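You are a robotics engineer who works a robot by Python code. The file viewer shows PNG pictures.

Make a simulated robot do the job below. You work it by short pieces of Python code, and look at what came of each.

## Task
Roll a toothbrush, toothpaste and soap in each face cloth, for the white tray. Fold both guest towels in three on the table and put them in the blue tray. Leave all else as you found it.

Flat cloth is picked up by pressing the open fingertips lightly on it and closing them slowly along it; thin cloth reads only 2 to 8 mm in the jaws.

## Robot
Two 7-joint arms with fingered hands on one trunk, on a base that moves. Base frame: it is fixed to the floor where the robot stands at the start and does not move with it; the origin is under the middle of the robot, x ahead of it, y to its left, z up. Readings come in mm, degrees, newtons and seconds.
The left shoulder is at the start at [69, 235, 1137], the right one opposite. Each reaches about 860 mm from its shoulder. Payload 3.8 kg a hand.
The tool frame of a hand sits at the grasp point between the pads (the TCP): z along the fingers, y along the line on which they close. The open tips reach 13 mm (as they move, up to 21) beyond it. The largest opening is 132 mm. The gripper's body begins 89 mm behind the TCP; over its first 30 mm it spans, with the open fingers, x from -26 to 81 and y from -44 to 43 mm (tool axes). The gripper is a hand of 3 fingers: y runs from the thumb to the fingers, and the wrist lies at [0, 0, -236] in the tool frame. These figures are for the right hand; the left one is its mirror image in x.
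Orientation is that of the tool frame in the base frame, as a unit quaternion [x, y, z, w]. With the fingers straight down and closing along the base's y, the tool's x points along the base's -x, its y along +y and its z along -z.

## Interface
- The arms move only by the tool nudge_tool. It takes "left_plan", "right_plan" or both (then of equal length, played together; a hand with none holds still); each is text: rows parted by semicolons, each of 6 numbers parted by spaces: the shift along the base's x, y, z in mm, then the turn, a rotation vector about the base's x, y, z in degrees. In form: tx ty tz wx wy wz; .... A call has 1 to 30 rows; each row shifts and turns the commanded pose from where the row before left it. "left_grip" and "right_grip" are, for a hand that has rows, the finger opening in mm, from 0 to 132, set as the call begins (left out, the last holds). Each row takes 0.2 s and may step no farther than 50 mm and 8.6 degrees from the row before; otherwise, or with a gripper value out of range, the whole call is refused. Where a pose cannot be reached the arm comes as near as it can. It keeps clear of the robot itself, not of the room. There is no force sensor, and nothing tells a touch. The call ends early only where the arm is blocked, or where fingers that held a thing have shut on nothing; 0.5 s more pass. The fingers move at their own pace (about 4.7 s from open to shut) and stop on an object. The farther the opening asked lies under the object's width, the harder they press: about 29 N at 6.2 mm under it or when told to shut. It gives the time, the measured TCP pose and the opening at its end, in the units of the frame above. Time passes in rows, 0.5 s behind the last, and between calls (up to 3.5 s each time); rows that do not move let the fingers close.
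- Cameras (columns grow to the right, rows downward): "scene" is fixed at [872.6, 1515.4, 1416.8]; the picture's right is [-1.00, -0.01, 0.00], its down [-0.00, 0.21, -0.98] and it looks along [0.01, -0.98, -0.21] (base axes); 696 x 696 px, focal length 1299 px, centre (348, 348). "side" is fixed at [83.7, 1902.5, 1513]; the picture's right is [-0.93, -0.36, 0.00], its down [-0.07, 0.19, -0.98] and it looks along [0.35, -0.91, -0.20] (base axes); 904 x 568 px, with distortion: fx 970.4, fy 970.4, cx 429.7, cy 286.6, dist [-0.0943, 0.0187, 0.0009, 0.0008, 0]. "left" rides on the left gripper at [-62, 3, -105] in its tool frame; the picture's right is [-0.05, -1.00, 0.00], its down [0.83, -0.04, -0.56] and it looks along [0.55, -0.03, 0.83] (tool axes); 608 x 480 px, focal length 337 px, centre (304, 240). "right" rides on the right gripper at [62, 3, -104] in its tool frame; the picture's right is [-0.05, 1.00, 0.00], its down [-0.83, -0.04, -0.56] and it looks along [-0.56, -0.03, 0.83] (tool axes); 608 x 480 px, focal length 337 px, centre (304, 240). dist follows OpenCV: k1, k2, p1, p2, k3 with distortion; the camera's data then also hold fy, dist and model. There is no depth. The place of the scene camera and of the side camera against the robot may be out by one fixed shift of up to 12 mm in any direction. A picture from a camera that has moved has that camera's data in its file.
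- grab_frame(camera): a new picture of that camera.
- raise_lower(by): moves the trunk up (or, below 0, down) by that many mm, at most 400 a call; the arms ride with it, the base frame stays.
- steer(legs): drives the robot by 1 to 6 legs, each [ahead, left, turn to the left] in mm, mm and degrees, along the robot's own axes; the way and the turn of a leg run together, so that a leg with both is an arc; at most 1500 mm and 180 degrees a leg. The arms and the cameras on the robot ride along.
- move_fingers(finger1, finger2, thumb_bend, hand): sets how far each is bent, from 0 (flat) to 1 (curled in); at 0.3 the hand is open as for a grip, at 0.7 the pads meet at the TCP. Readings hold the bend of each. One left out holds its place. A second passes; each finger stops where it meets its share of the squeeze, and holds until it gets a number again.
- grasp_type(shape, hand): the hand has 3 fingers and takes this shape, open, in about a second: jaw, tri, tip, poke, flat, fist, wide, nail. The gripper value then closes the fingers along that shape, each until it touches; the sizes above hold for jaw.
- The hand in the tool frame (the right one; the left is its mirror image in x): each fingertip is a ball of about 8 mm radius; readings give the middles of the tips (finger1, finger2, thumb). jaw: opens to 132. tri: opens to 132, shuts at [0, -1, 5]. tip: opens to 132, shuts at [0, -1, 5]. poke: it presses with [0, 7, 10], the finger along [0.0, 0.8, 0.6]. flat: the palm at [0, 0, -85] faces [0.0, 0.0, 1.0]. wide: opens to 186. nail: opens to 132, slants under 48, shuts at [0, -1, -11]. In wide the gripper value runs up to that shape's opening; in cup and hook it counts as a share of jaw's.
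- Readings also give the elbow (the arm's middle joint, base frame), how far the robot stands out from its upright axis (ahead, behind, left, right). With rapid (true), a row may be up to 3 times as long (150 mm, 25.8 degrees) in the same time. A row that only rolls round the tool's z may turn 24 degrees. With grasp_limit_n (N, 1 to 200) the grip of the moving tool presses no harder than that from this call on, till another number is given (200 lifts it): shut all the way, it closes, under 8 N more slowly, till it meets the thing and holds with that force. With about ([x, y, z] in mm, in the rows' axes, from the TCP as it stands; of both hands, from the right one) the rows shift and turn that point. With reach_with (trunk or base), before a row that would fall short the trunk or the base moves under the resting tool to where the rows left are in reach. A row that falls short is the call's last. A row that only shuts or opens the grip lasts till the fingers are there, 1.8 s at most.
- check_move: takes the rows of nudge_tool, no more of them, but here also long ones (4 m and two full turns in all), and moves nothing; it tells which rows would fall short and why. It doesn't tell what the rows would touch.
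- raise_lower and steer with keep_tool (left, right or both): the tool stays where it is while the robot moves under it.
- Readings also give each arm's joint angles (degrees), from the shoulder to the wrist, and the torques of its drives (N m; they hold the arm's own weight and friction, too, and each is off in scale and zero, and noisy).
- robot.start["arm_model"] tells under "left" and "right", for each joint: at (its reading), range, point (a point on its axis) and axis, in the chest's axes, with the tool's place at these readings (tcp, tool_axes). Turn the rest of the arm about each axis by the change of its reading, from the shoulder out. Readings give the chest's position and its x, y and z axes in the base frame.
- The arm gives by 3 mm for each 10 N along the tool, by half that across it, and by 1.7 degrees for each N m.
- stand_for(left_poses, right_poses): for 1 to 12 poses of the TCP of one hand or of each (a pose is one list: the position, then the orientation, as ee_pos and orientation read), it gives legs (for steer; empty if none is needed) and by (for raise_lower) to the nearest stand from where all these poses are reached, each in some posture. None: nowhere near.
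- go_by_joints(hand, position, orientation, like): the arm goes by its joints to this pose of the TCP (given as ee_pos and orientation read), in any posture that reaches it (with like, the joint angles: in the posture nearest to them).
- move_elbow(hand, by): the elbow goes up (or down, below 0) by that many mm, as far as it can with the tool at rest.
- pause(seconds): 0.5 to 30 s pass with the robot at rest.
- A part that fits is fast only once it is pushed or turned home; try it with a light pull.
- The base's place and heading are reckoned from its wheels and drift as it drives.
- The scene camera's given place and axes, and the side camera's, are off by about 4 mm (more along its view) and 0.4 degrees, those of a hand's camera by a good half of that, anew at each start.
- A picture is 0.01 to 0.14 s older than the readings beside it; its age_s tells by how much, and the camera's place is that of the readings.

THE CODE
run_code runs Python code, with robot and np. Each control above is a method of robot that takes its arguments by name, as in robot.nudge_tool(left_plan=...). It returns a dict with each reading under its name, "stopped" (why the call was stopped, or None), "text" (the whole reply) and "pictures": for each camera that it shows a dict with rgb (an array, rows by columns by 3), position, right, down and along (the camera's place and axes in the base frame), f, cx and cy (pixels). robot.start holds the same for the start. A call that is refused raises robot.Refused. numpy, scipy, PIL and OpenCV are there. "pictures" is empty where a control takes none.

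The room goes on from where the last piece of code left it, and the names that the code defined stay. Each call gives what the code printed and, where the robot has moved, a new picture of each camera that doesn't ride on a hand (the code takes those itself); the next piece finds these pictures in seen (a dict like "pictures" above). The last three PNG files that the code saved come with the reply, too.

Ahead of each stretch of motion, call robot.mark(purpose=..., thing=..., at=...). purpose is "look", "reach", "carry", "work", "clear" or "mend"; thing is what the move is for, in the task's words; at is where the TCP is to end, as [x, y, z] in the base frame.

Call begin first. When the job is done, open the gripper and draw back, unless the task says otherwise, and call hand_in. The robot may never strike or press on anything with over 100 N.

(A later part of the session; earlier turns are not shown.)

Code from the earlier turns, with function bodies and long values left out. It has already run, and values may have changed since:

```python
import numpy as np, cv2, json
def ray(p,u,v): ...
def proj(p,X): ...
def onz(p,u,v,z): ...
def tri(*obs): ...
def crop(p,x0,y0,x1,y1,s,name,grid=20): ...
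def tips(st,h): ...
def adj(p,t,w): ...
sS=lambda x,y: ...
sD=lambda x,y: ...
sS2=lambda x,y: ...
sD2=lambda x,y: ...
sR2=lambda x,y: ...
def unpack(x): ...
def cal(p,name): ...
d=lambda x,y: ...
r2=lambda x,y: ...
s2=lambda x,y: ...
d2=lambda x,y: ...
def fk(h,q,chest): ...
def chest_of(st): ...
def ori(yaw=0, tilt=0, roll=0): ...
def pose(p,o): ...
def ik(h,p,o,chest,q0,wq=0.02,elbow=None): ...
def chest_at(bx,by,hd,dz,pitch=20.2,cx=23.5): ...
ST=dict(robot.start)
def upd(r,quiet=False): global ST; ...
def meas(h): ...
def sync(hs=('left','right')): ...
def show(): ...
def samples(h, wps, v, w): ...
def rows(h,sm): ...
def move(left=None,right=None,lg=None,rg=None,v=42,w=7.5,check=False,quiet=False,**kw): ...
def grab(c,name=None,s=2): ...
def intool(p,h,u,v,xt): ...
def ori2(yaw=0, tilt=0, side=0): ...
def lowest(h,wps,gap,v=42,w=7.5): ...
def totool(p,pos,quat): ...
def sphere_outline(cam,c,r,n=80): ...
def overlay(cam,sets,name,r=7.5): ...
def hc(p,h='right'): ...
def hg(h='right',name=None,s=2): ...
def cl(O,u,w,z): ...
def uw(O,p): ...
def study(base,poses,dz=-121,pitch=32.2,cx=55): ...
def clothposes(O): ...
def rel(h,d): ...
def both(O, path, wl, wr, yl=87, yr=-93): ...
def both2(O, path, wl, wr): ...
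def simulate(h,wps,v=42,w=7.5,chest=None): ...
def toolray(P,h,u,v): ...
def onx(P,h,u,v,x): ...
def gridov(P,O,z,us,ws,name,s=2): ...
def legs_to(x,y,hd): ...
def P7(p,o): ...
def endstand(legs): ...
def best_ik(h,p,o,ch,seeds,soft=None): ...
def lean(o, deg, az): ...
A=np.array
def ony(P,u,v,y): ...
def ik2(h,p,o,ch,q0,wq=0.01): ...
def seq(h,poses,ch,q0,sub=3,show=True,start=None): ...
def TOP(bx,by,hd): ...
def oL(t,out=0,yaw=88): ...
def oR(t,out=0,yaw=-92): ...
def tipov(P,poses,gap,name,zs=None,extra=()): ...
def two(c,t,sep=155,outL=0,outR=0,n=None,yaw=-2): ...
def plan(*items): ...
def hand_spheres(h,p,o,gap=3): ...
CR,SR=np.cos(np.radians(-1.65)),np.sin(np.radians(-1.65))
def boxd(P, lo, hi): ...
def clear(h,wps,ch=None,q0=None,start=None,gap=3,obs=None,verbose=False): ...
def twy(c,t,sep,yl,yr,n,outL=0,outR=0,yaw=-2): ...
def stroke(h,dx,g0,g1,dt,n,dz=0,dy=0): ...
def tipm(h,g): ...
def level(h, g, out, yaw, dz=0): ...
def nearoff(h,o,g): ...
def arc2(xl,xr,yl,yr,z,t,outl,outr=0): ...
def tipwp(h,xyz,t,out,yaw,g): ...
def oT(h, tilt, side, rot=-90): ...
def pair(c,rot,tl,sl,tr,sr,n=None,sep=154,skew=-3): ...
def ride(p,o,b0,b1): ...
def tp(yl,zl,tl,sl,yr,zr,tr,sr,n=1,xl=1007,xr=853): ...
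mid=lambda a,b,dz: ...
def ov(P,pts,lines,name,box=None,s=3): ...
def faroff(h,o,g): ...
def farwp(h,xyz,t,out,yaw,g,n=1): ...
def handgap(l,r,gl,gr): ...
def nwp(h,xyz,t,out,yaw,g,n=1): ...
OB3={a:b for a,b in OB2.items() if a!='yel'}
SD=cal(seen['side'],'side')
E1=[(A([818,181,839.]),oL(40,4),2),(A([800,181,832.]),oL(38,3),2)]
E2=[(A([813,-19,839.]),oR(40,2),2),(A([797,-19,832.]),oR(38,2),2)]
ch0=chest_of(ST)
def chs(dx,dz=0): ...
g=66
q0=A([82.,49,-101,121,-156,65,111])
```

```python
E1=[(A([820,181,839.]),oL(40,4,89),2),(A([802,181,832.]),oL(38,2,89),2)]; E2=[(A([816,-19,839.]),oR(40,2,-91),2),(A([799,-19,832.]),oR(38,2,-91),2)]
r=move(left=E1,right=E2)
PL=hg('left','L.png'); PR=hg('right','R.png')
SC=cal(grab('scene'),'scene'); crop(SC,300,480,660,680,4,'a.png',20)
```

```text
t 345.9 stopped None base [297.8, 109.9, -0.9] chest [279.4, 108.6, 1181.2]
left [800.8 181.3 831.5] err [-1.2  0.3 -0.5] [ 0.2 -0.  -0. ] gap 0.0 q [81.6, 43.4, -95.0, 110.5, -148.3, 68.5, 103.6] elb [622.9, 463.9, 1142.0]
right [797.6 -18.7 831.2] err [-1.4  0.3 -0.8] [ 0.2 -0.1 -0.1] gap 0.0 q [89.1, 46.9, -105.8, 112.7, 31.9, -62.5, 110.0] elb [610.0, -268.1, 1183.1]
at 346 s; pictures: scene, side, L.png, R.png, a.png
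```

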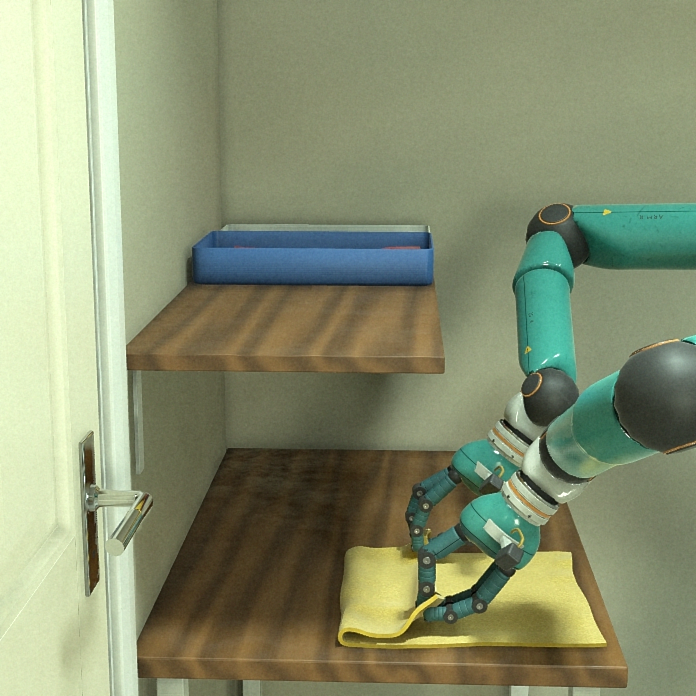

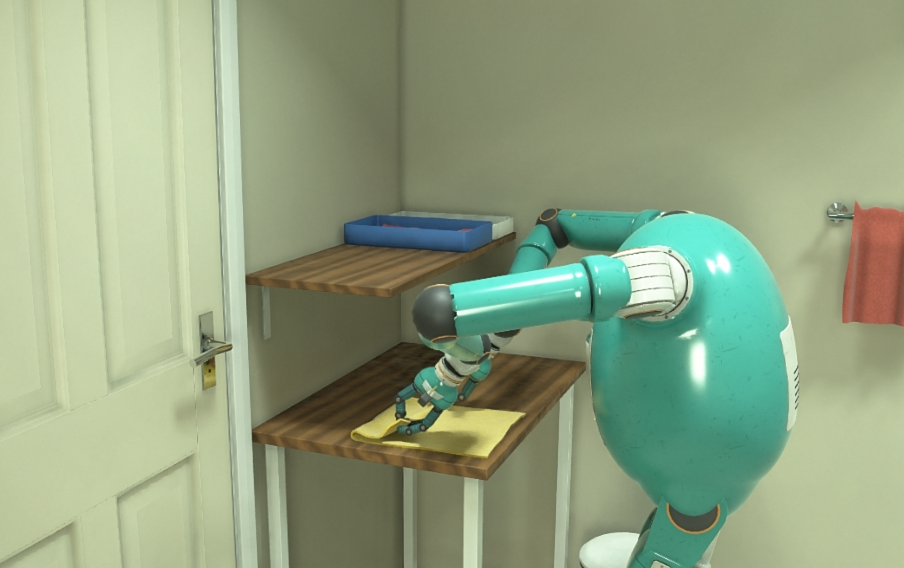

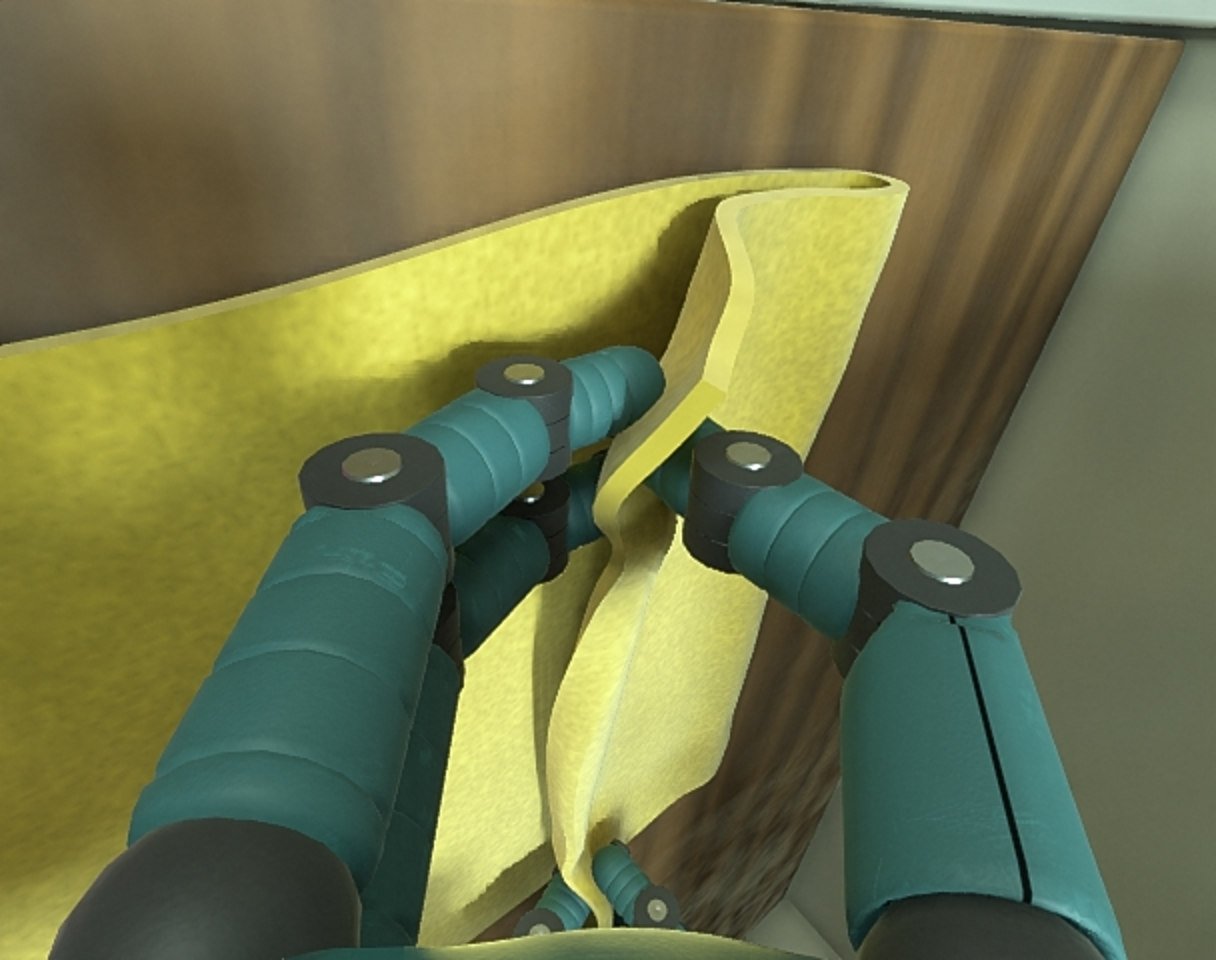

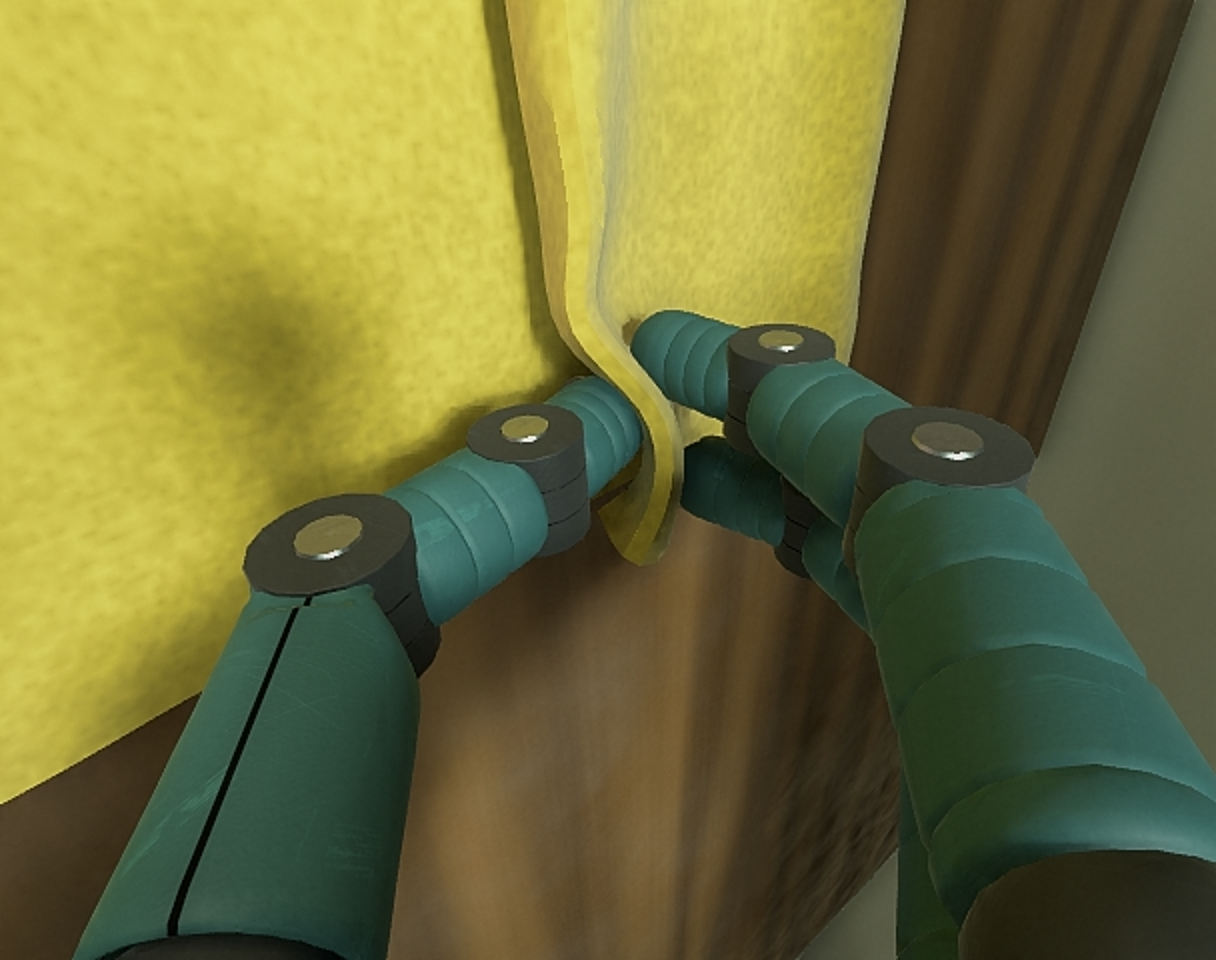

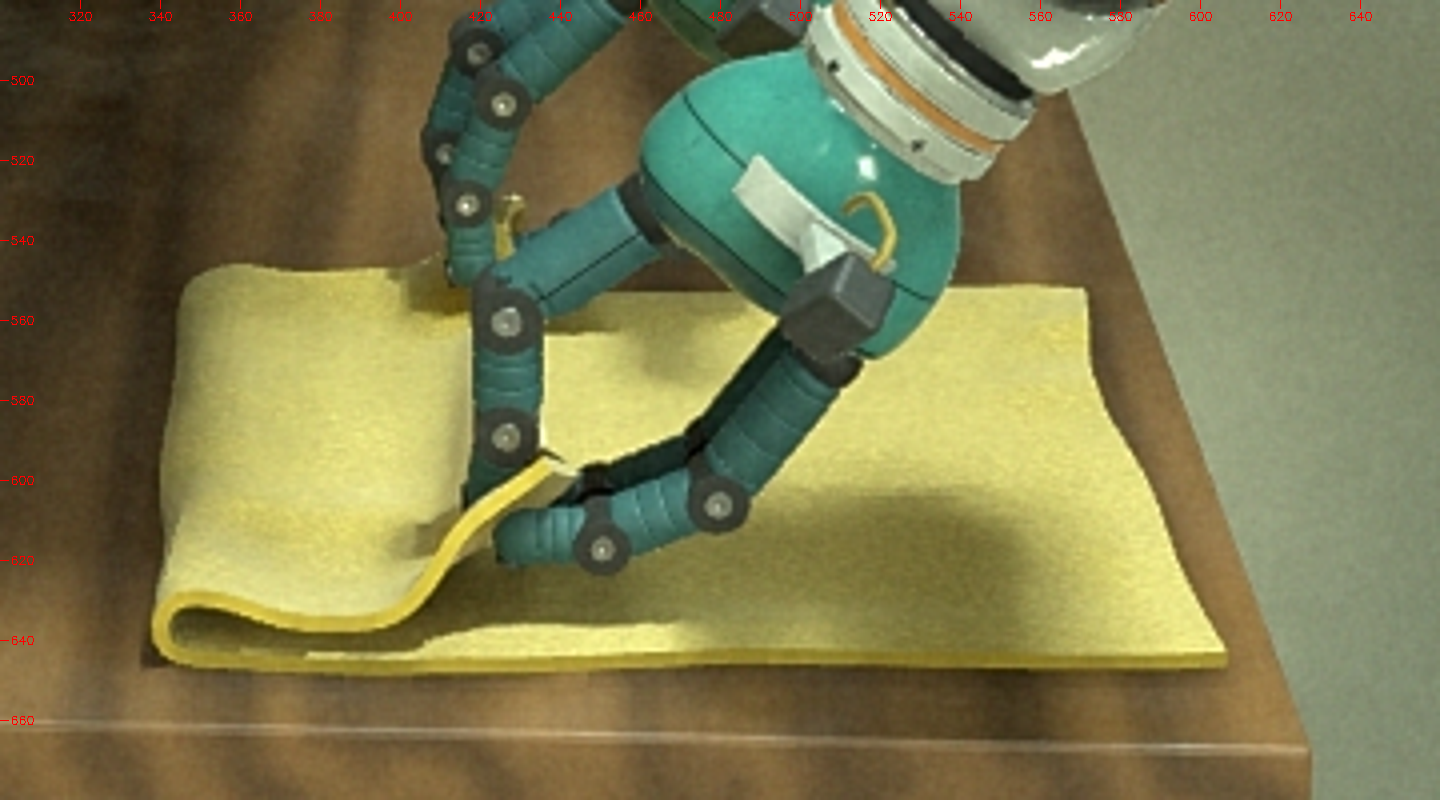

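```python
RL=[(A([802,181,832.]),oL(38,2,89),1),(A([800,181,833.]),oL(38,2,89),1),(A([790,182,836.]),oL(37,2,89),1),(A([774,184,840.]),oL(36,1,89),1),(A([758,187,846.]),oL(34,0,89),1),(A([748,190,855.]),oL(33,0,89),1)]
RR=[(A([799,-19,832.]),oR(38,2,-91),1),(A([797,-19,833.]),oR(38,2,-91),1),(A([787,-19,836.]),oR(37,2,-91),1),(A([771,-19,840.]),oR(36,1,-91),1),(A([755,-19,846.]),oR(34,0,-91),1),(A([745,-19,855.]),oR(33,0,-91),1)]
robot.mark(purpose='clear',thing='yellow guest towel, first fold',at=[748,190,855])
r=move(left=RL,right=RR,lg=66,rg=66)
SC=cal(grab('scene'),'scene'); crop(SC,300,480,660,680,4,'a.png',20)
```

```text
t 349.5 stopped None base [297.8, 109.9, -0.9] chest [279.6, 108.4, 1181.0]
left [746.4 190.  854.2] err [-1.6  0.  -0.8] [-0.1 -0.2  0. ] gap 67.2 q [84.1, 46.2, -93.9, 121.3, -141.3, 76.0, 105.9] elb [622.0, 474.2, 1160.0]
right [742.8 -19.  854.2] err [-2.2  0.  -0.8] [ 0.1 -0.1 -0.1] gap 66.3 q [93.5, 48.8, -106.0, 123.0, 39.5, -68.9, 112.2] elb [609.1, -269.8, 1208.1]
at 350 s; pictures: scene, side, a.png
```

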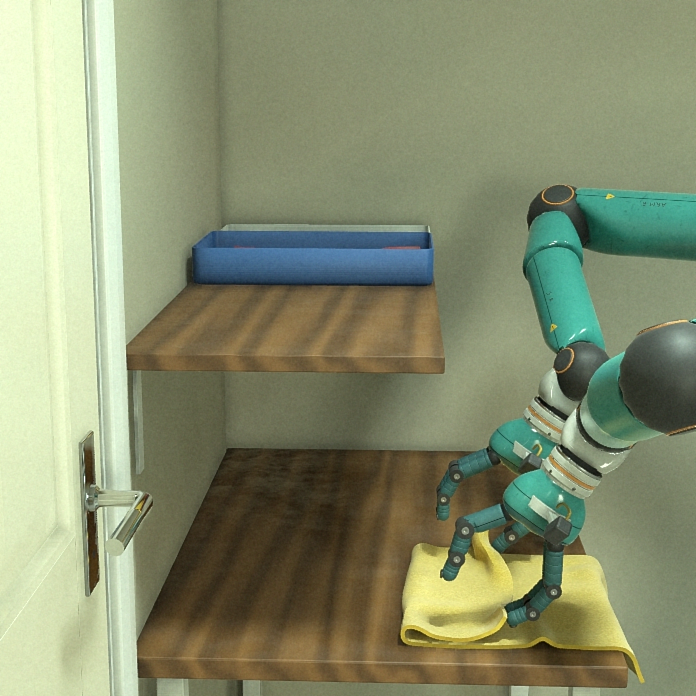

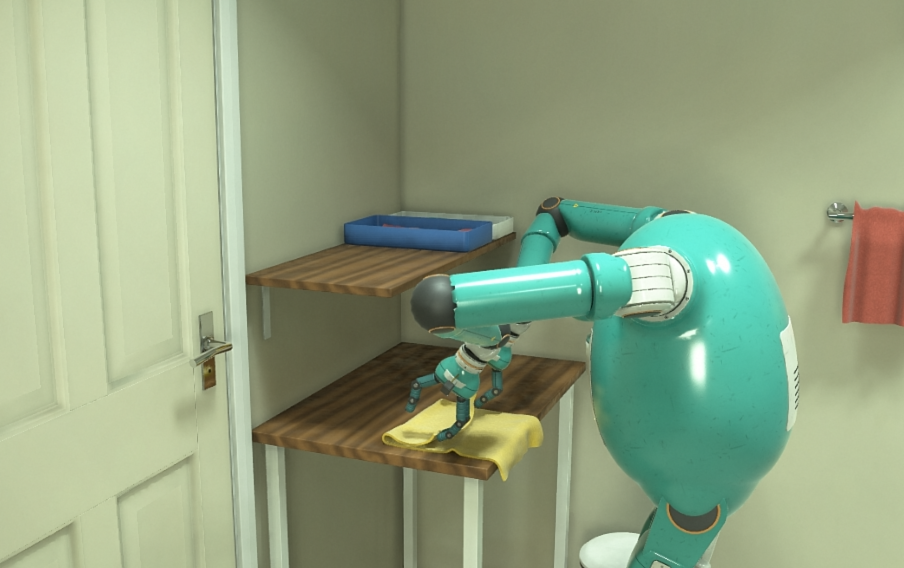

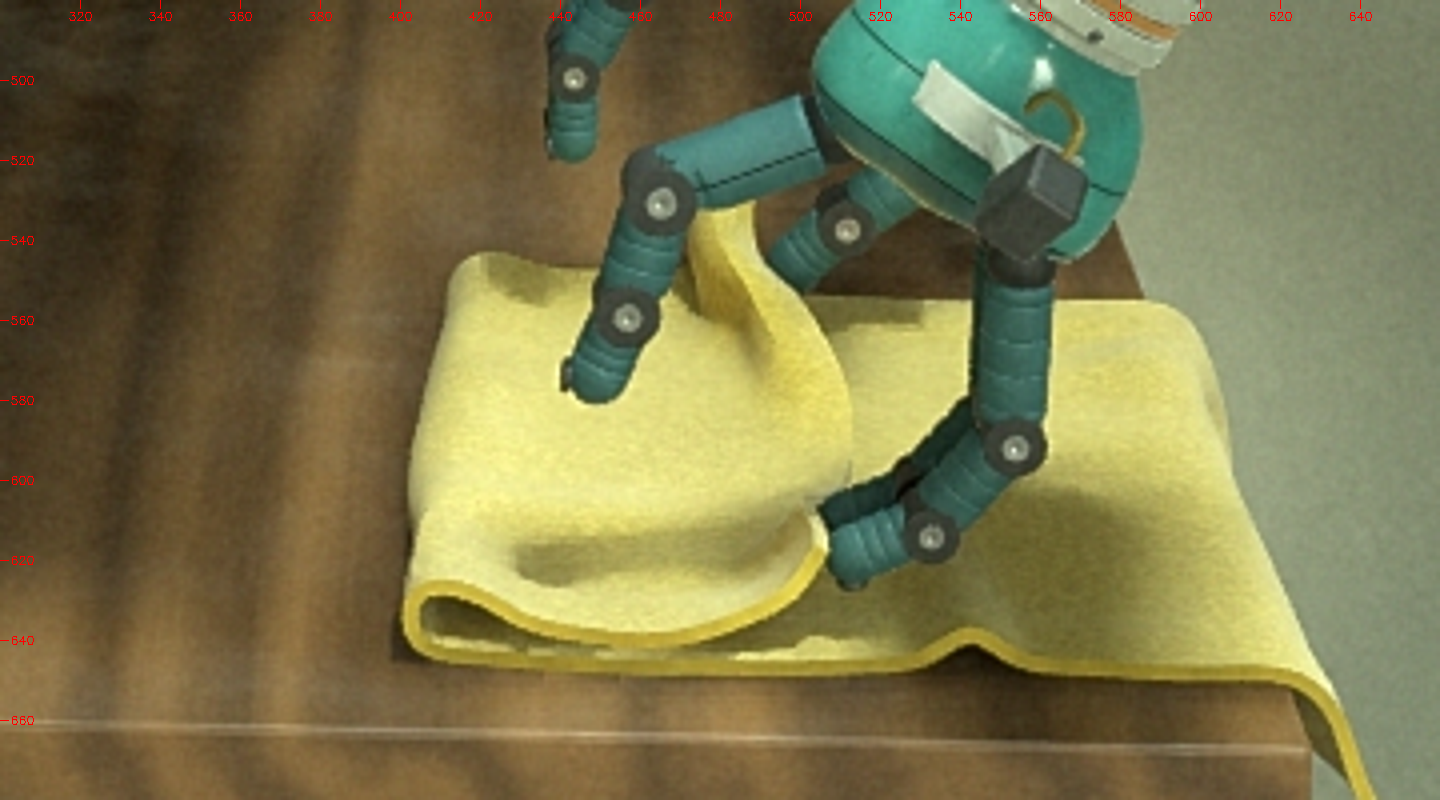

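```python
PL=hg('left','L.png'); PR=hg('right','R.png')
SD=cal(grab('side'),'side'); crop(SD,360,370,560,490,6,'b.png',20)
print(np.round(tips(ST,'left'),1),np.round(tips(ST,'right'),1),ST['left_fingertips'],ST['right_fingertips'])
```

```text
[[715.7 202.2 827.7]
 [713.4 178.3 827.4]
 [784.6 188.7 873.6]] [[780.6  -7.7 872.4]
 [779.8 -31.3 872.4]
 [709.5 -18.1 827.3]] [[-11.9, 40.3, 5.1], [12.0, 42.2, 4.6], [0.8, -42.6, 4.7]] [[12.0, 41.4, 5.2], [-11.6, 41.1, 5.2], [0.4, -42.6, 4.3]]
at 350 s; pictures: L.png, R.png, b.png
```

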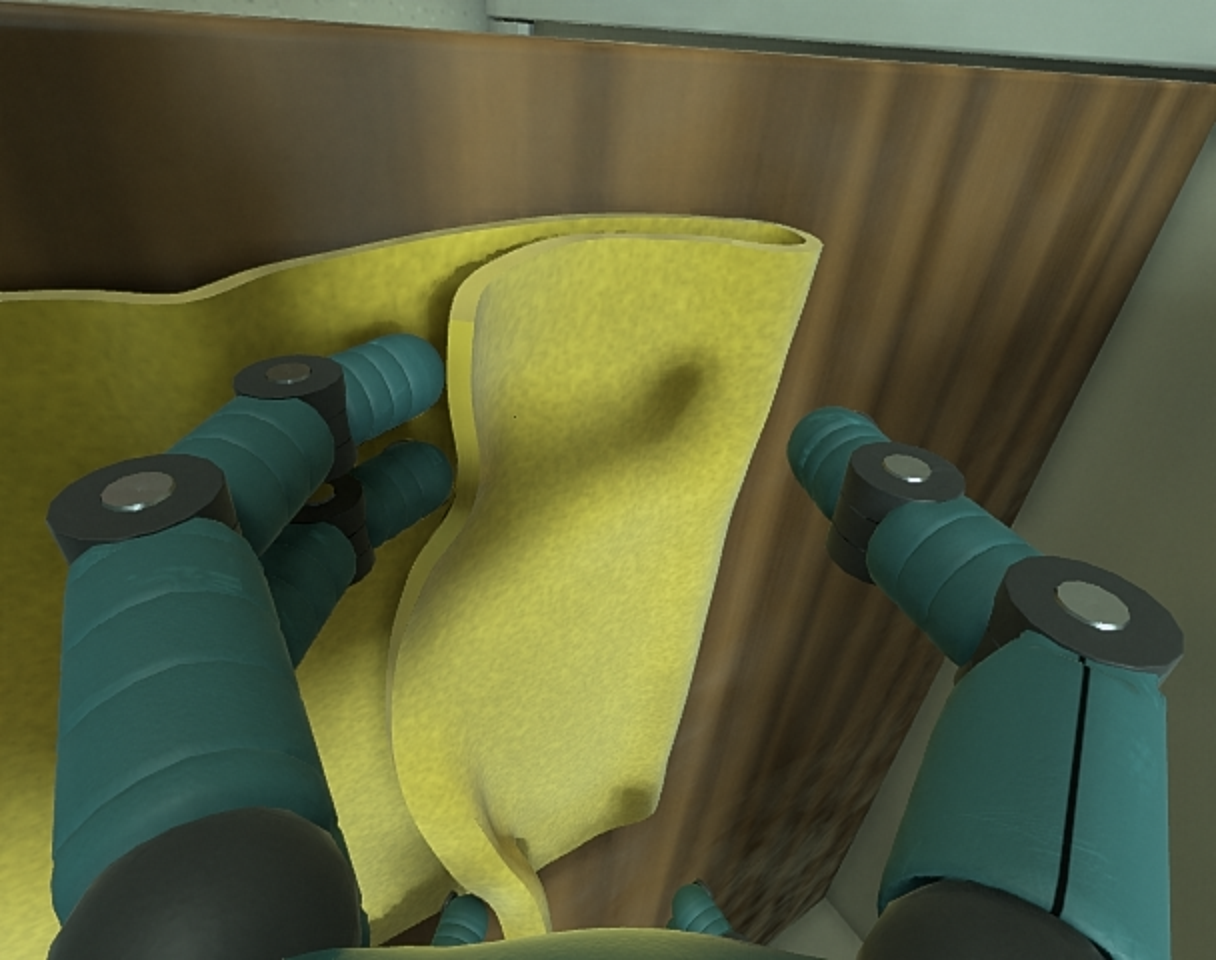

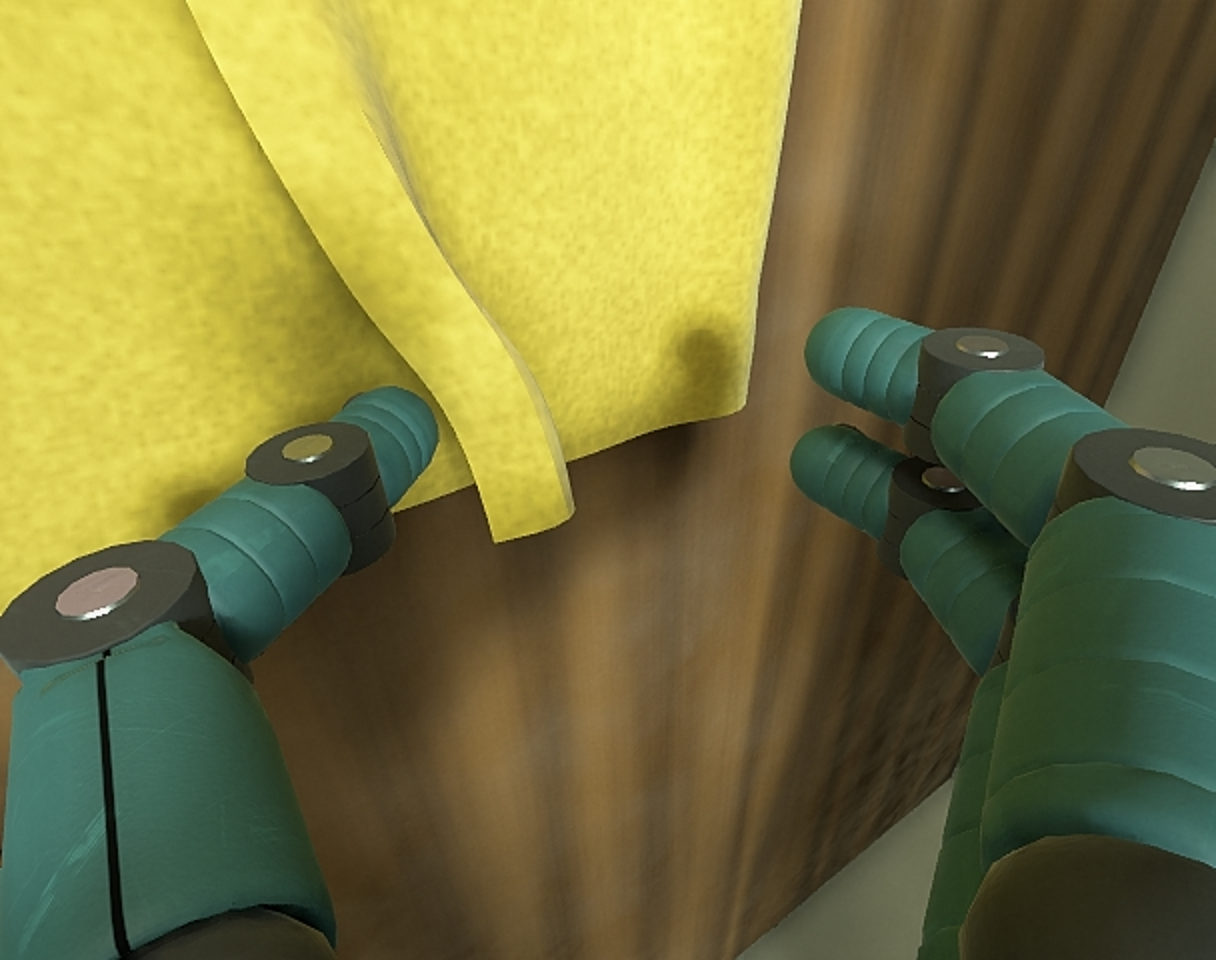

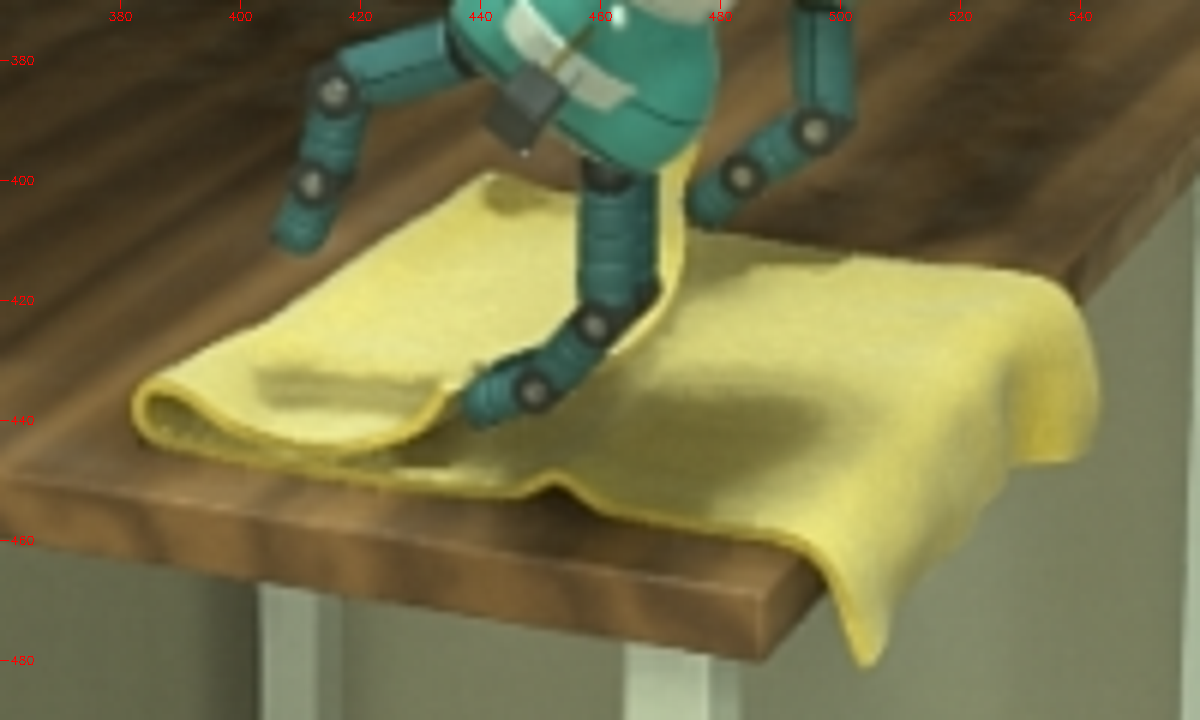

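```python
robot.mark(purpose='mend',thing='yellow guest towel, free the flap edge',at=[716,190,856])
r=move(left=[(A([718,190,856.]),oL(31,0,89),4)],right=[(A([705,-19,856.]),oR(31,0,-91),4)])
PL=hg('left','L.png'); PR=hg('right','R.png')
SC=cal(grab('scene'),'scene'); crop(SC,330,490,680,696,4,'a.png',20)
```

```text
t 351.6 stopped None base [297.7, 109.9, -0.9] chest [279.6, 108.5, 1181.0]
left [717.  190.1 855.5] err [-1.   0.1 -0.5] [ 0.  -0.  -0.2] gap 67.2 q [83.5, 46.3, -93.3, 125.7, -139.8, 79.3, 107.7] elb [620.9, 474.9, 1158.1]
right [703.5 -18.6 854.7] err [-1.5  0.4 -1.3] [ 0.1 -0.3  0. ] gap 66.3 q [92.4, 49.4, -105.4, 129.5, 39.3, -73.2, 115.2] elb [606.9, -274.0, 1204.0]
at 352 s; pictures: scene, side, L.png, R.png, a.png
```

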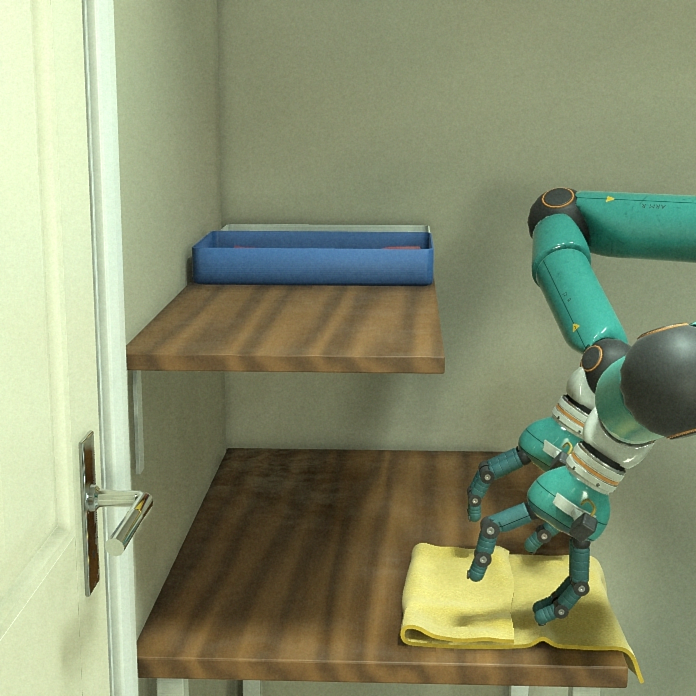

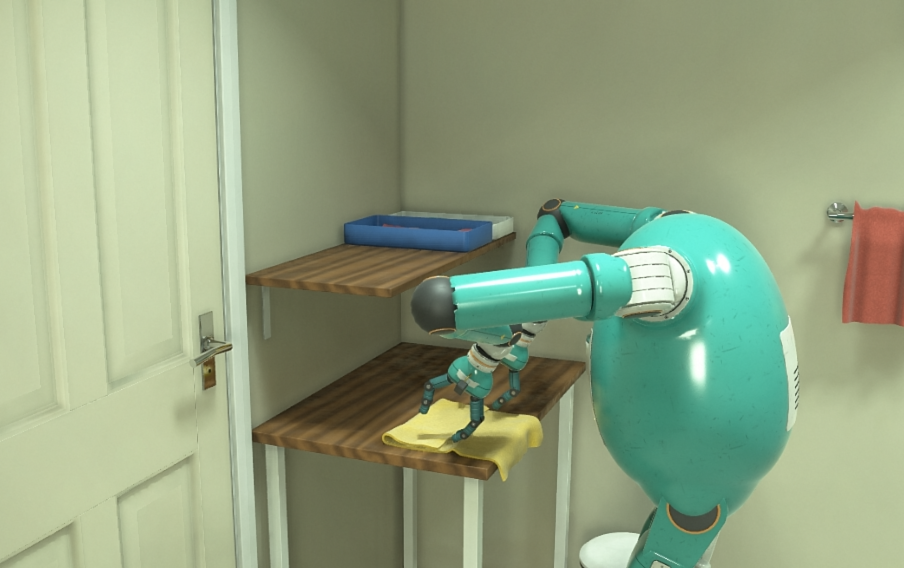

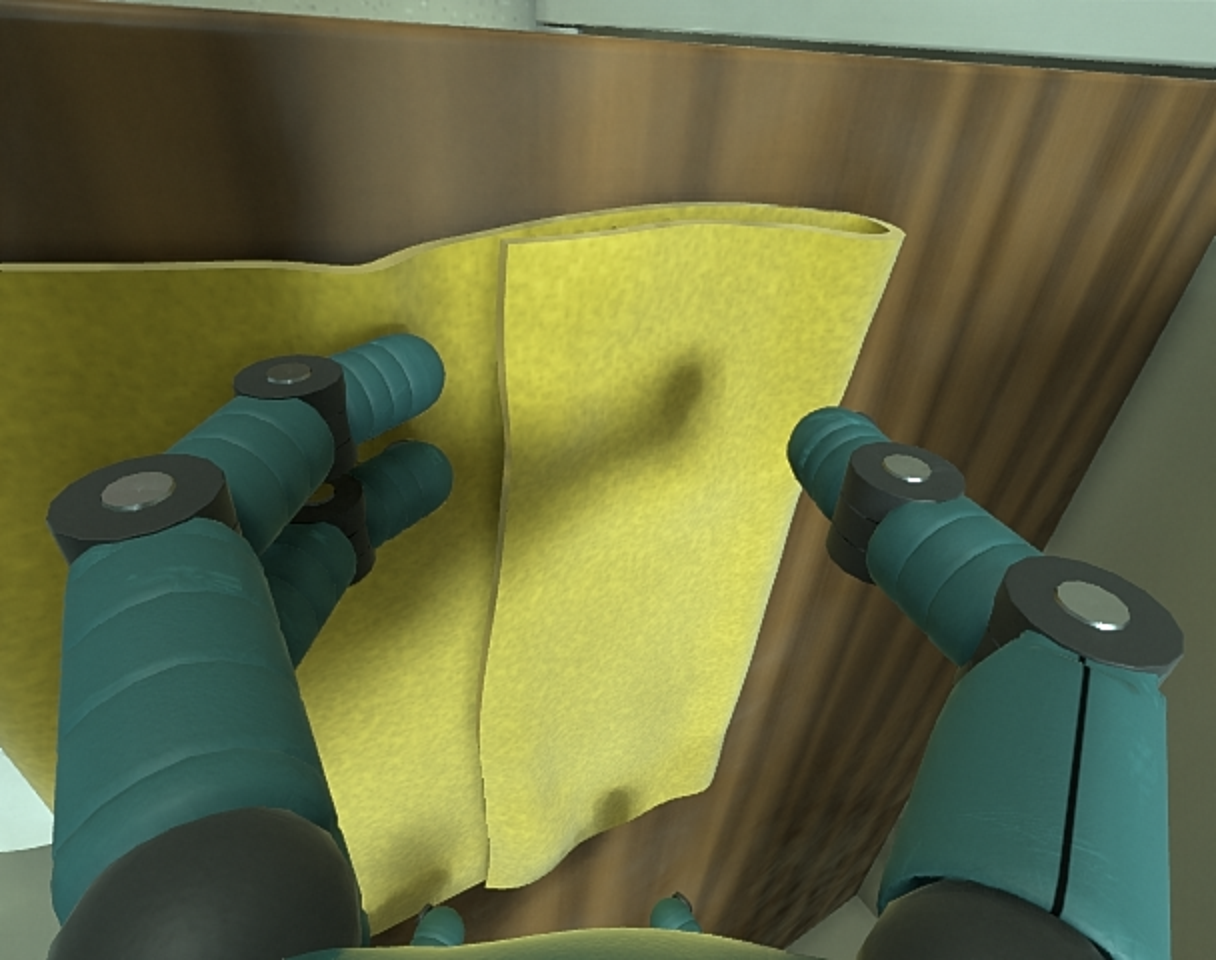

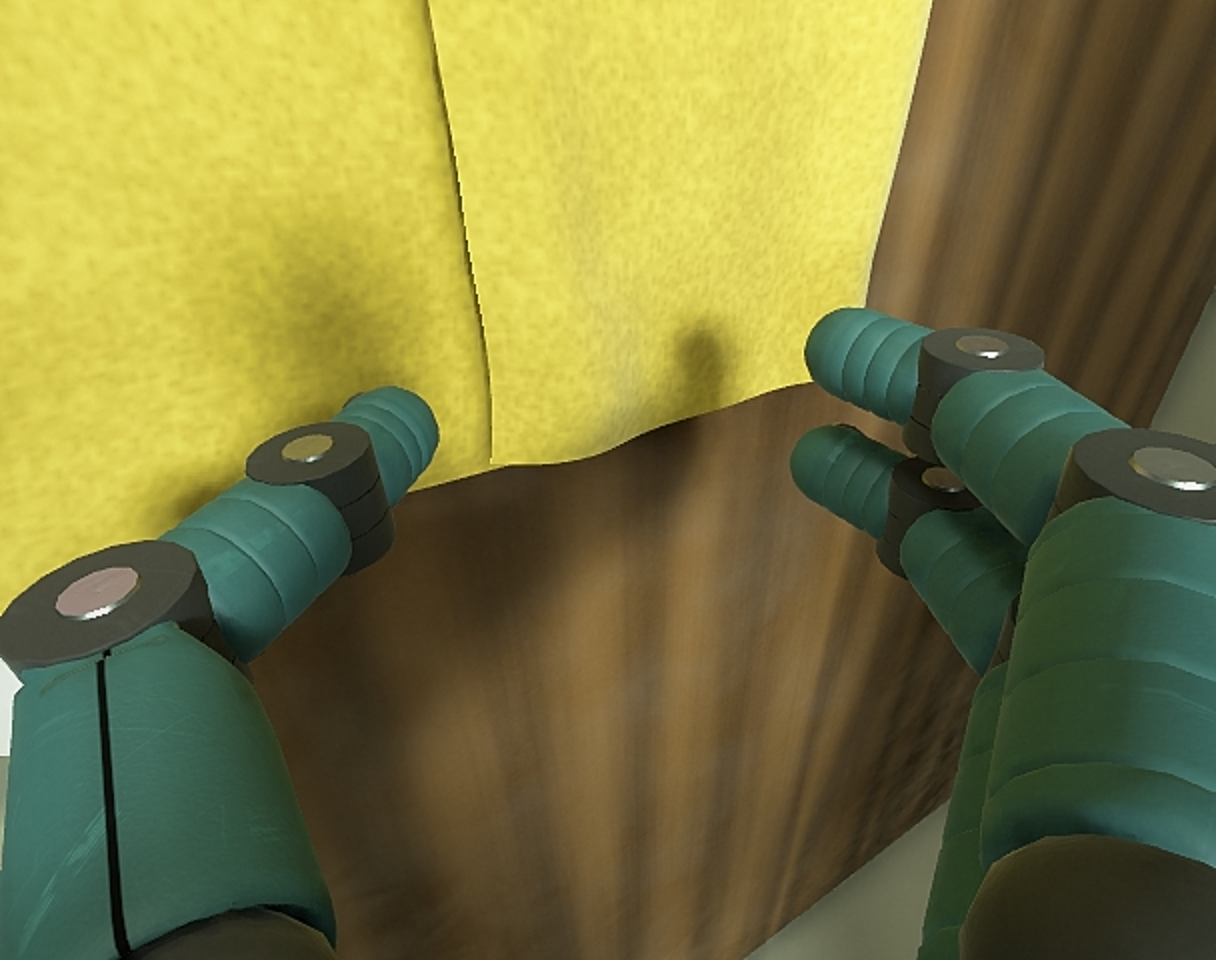

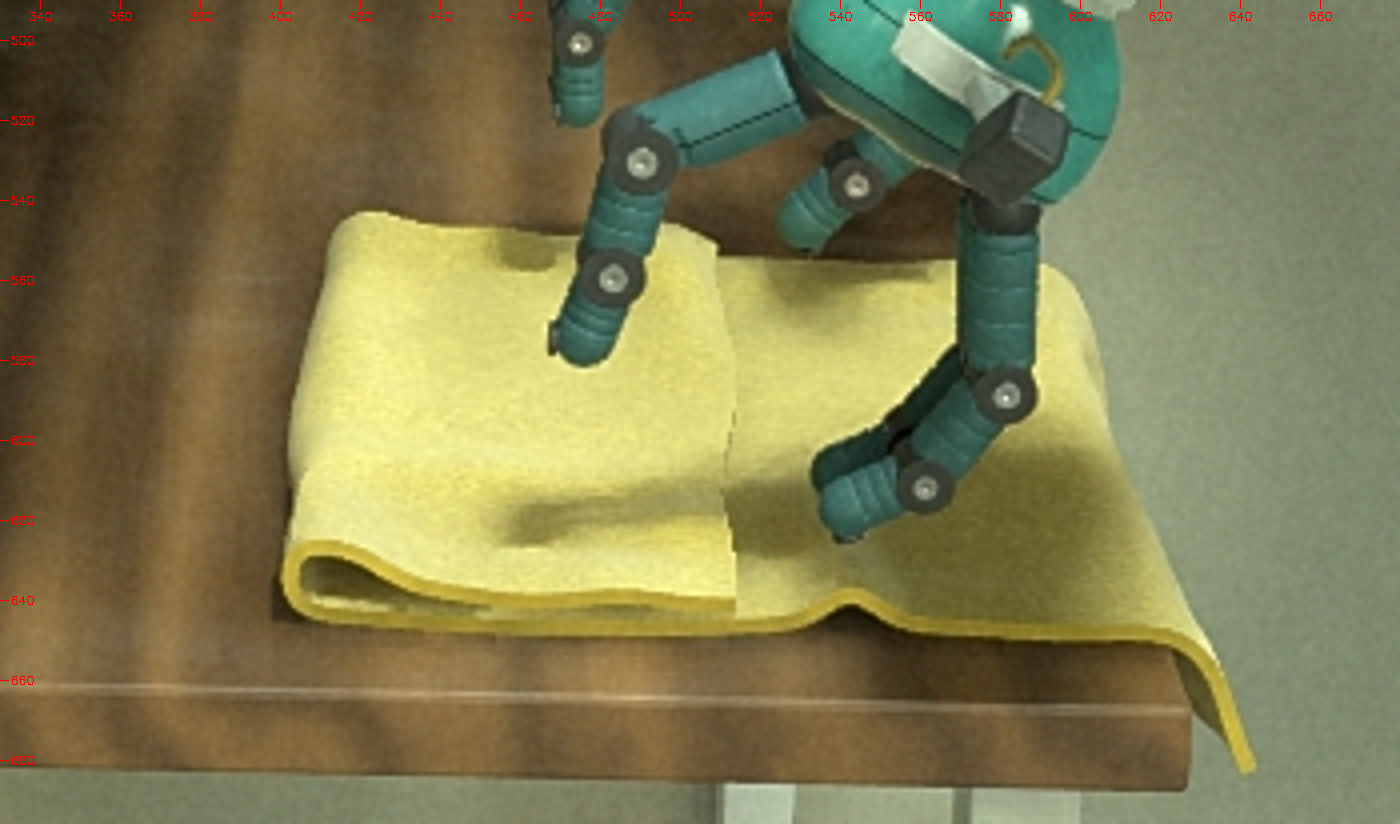

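```python
for n_,uv,z in [('apexL',(400.5,635),813),('apexM',(402,595),813),('apexR',(413,550),813),('flapL',(513.5,639.5),809),('flapM',(513.5,590),809),('flapR',(509,551.5),809),('L',(470,645),805),('L',(610,646.5),805),('R',(520,554),805),('R',(585,555.5),805)]:
    print(n_,np.round(onz(SC,*uv,z),1))
print('hang tip L',np.round(ony(SC,642,682,222)))
print('handL flap corner',np.round(onz(PL,253.5,122,809.5)),'apex',np.round(onz(PL,452,117,814)),'flap edge',[np.round(onz(PL,*uv,809.5)).tolist() for uv in [(253,250),(241,370)]])
print('handR flap corner',np.round(onz(PR,246,231,809.5)),'edge',np.round(onz(PR,215,2,809.5)),'apex',np.round(onz(PR,465,2,815)),np.round(onz(PR,434,150,815)),'side',np.round(onz(PR,208,245,805)),np.round(onz(PR,400,191,815)))
SD=cal(grab('side'),'side'); print('hang R',np.round(ony(SD,541,446,-40)),'hang L',np.round(ony(SD,504,480,222)))
```

```text
apexL [839.4 217.1 813. ]
apexM [834.9 107.8 813. ]
apexR [817.2 -37.2 813. ]
flapL [717.4 218.2 809. ]
flapM [702.4  81.6 809. ]
flapR [694.4 -43.9 809. ]
L [764.7 224.  805. ]
L [614.7 225.7 805. ]
R [680.1 -45.7 805. ]
R [597.8 -41.5 805. ]
hang tip L [578. 222. 762.]
handL flap corner [716. 217. 810.] apex [844. 208. 814.] flap edge [[713.0, 150.0, 810.0], [699.0, 53.0, 810.0]]
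handR flap corner [693. -45. 810.] edge [698.  46. 810.] apex [821.  40. 815.] [815. -32. 815.] side [675. -48. 805.] [790. -52. 815.]
hang R [573. -40. 741.] hang L [579. 222. 765.]
at 352 s; pictures: none, as the robot has not moved
```

```python
g=66
def T(h,xyz,t,n): 
    w=tipwp(h,xyz,t,0,89 if h=='left' else -91,g); return (w[0],w[1],n)
SL=[T('left',(735,185,836),27,2),T('left',(771,181,824),23,2),T('left',(773,181,812),23,1),T('left',(775,181,811.5),23,1),T('left',(805,181,811.5),23,5)]
SR=[T('right',(718,-17,836),27,2),T('right',(753,-15,824),23,2),T('right',(755,-15,812),23,1),T('right',(757,-15,811.5),23,1),T('right',(800,-15,811.5),23,5)]
clear('left',SL,gap=g,obs=OB3); clear('right',SR,gap=g,obs=OB3)
robot.mark(purpose='mend',thing='yellow guest towel, slide it back square onto the table',at=[float(v) for v in np.round(SL[-1][0])])
r=move(left=SL,right=SR)
print(np.round(tips(ST,'left'),1),np.round(tips(ST,'right'),1))
PL=hg('left','L.png'); PR=hg('right','R.png')
SC=cal(grab('scene'),'scene'); crop(SC,330,490,680,696,4,'a.png',20)
```

```text
Traceback (most recent call last):
  File "code231", line 6, in <module>
    clear('left',SL,gap=g,obs=OB3); clear('right',SR,gap=g,obs=OB3)
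    ~~~~~^^^^^^^^^^^^^^^^^^^^^^^^^
  File "code125", line 28, in clear
    d=min(boxd(c,lo,hi)-r for c,r in sp); worst[k]=min(worst.get(k,1e9),d)
  File "code125", line 28, in <genexpr>
    d=min(boxd(c,lo,hi)-r for c,r in sp); worst[k]=min(worst.get(k,1e9),d)
          ~~~~^^^^^^^^^
  File "code125", line 11, in boxd
    d=P-[790,0,0]; q=np.array([CR*d[0]+SR*d[1],-SR*d[0]+CR*d[1],d[2]])
                                       ~~^~~~~
TypeError: can't multiply sequence by non-int of type 'numpy.float64'
at 352 s; pictures: none, as the robot has not moved
```

```python
WR=SR; WL=SL; SR=np.sin(np.radians(-1.65)); print(CR,boxd(A([799.,253,1120]),*OB3['shelf']),boxd(A([779.,253,1120]),*OB3['shelf']))
clear('left',WL,gap=g,obs=OB3); clear('right',WR,gap=g,obs=OB3)
```

```text
0.9995853681937397 0.0 18.280308999301795
  l [769. 185. 860.] step 26/2.0 e 0.0 m 31 [  86.   46.  -91.  113. -129.   72.   97.] el [ 625.  468. 1170.] {'table': 24}
  l [807. 180. 845.] step 20/2.0 e 0.0 m 42 [  86.   43.  -90.  101. -122.   67.   87.] el [ 631.  452. 1164.] {'table': 15}
  l [809. 180. 833.] step 12/0.0 e 0.0 m 41 [  85.   42.  -90.  100. -123.   66.   86.] el [ 631.  450. 1157.] {'table': 3}
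  l [811. 180. 833.] step 2/0.0 e 0.0 m 41 [  85.   42.  -90.   99. -123.   66.   86.] el [ 631.  449. 1157.] {'table': 3}
  l [841. 180. 833.] step 6/0.0 e 0.0 m 44 [  85.   40.  -90.   92. -120.   64.   81.] el [ 634.  439. 1156.] {'shelf': 40, 'table': 3}
  r [753. -17. 859.] step 24/2.0 e 0.0 m 26 [  95.   50. -104.  118.   51.  -64.  103.] el [ 608. -271. 1218.] {'table': 24}
  r [790. -16. 844.] step 20/2.0 e 0.0 m 38 [  94.   47. -103.  106.   60.  -59.   93.] el [ 614. -258. 1211.] {'table': 15}
  r [792. -16. 832.] step 12/0.0 e 0.0 m 39 [  93.   46. -103.  105.   59.  -58.   93.] el [ 616. -255. 1203.] {'table': 3}
  r [794. -16. 832.] step 2/0.0 e 0.0 m 39 [  93.   46. -103.  105.   59.  -58.   92.] el [ 616. -255. 1202.] {'table': 2}
  r [837. -16. 832.] step 9/0.0 e 0.0 m 44 [  93.   43. -103.   94.   64.  -55.   84.] el [ 621. -241. 1198.] {'shelf': 40, 'table': 2}
at 352 s; pictures: none, as the robot has not moved
```

```python
robot.mark(purpose='mend',thing='yellow guest towel, slide it back square onto the table',at=[841,180,833])
r=move(left=WL,right=WR)
print(np.round(tips(ST,'left'),1),np.round(tips(ST,'right'),1))
PL=hg('left','L.png'); PR=hg('right','R.png')
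SC=cal(grab('scene'),'scene'); crop(SC,330,490,680,696,4,'a.png',20)
```

```text
t 354.3 stopped None base [297.7, 109.9, -0.9] chest [277.9, 108.9, 1181.6]
left [838.  180.4 833.7] err [-2.7 -0.1  1.1] [-0.1  0.2 -0. ] gap 66.5 q [85.5, 39.8, -90.1, 92.0, -119.5, 63.4, 80.7] elb [634.0, 439.0, 1158.1]
right [833.3 -14.5 833.6] err [-3.2  1.1  1.9] [ 0.   0.4 -0.1] gap 66.0 q [94.0, 42.8, -103.5, 94.2, 65.5, -54.3, 83.9] elb [622.1, -239.1, 1203.1]
[[802.7 192.6 812.1]
 [802.  168.7 812.5]
 [879.1 178.9 845.9]] [[873.8  -3.2 844.6]
 [873.  -26.8 844.7]
 [795.6 -13.5 813.3]]
at 354 s; pictures: scene, side, L.png, R.png, a.png
```

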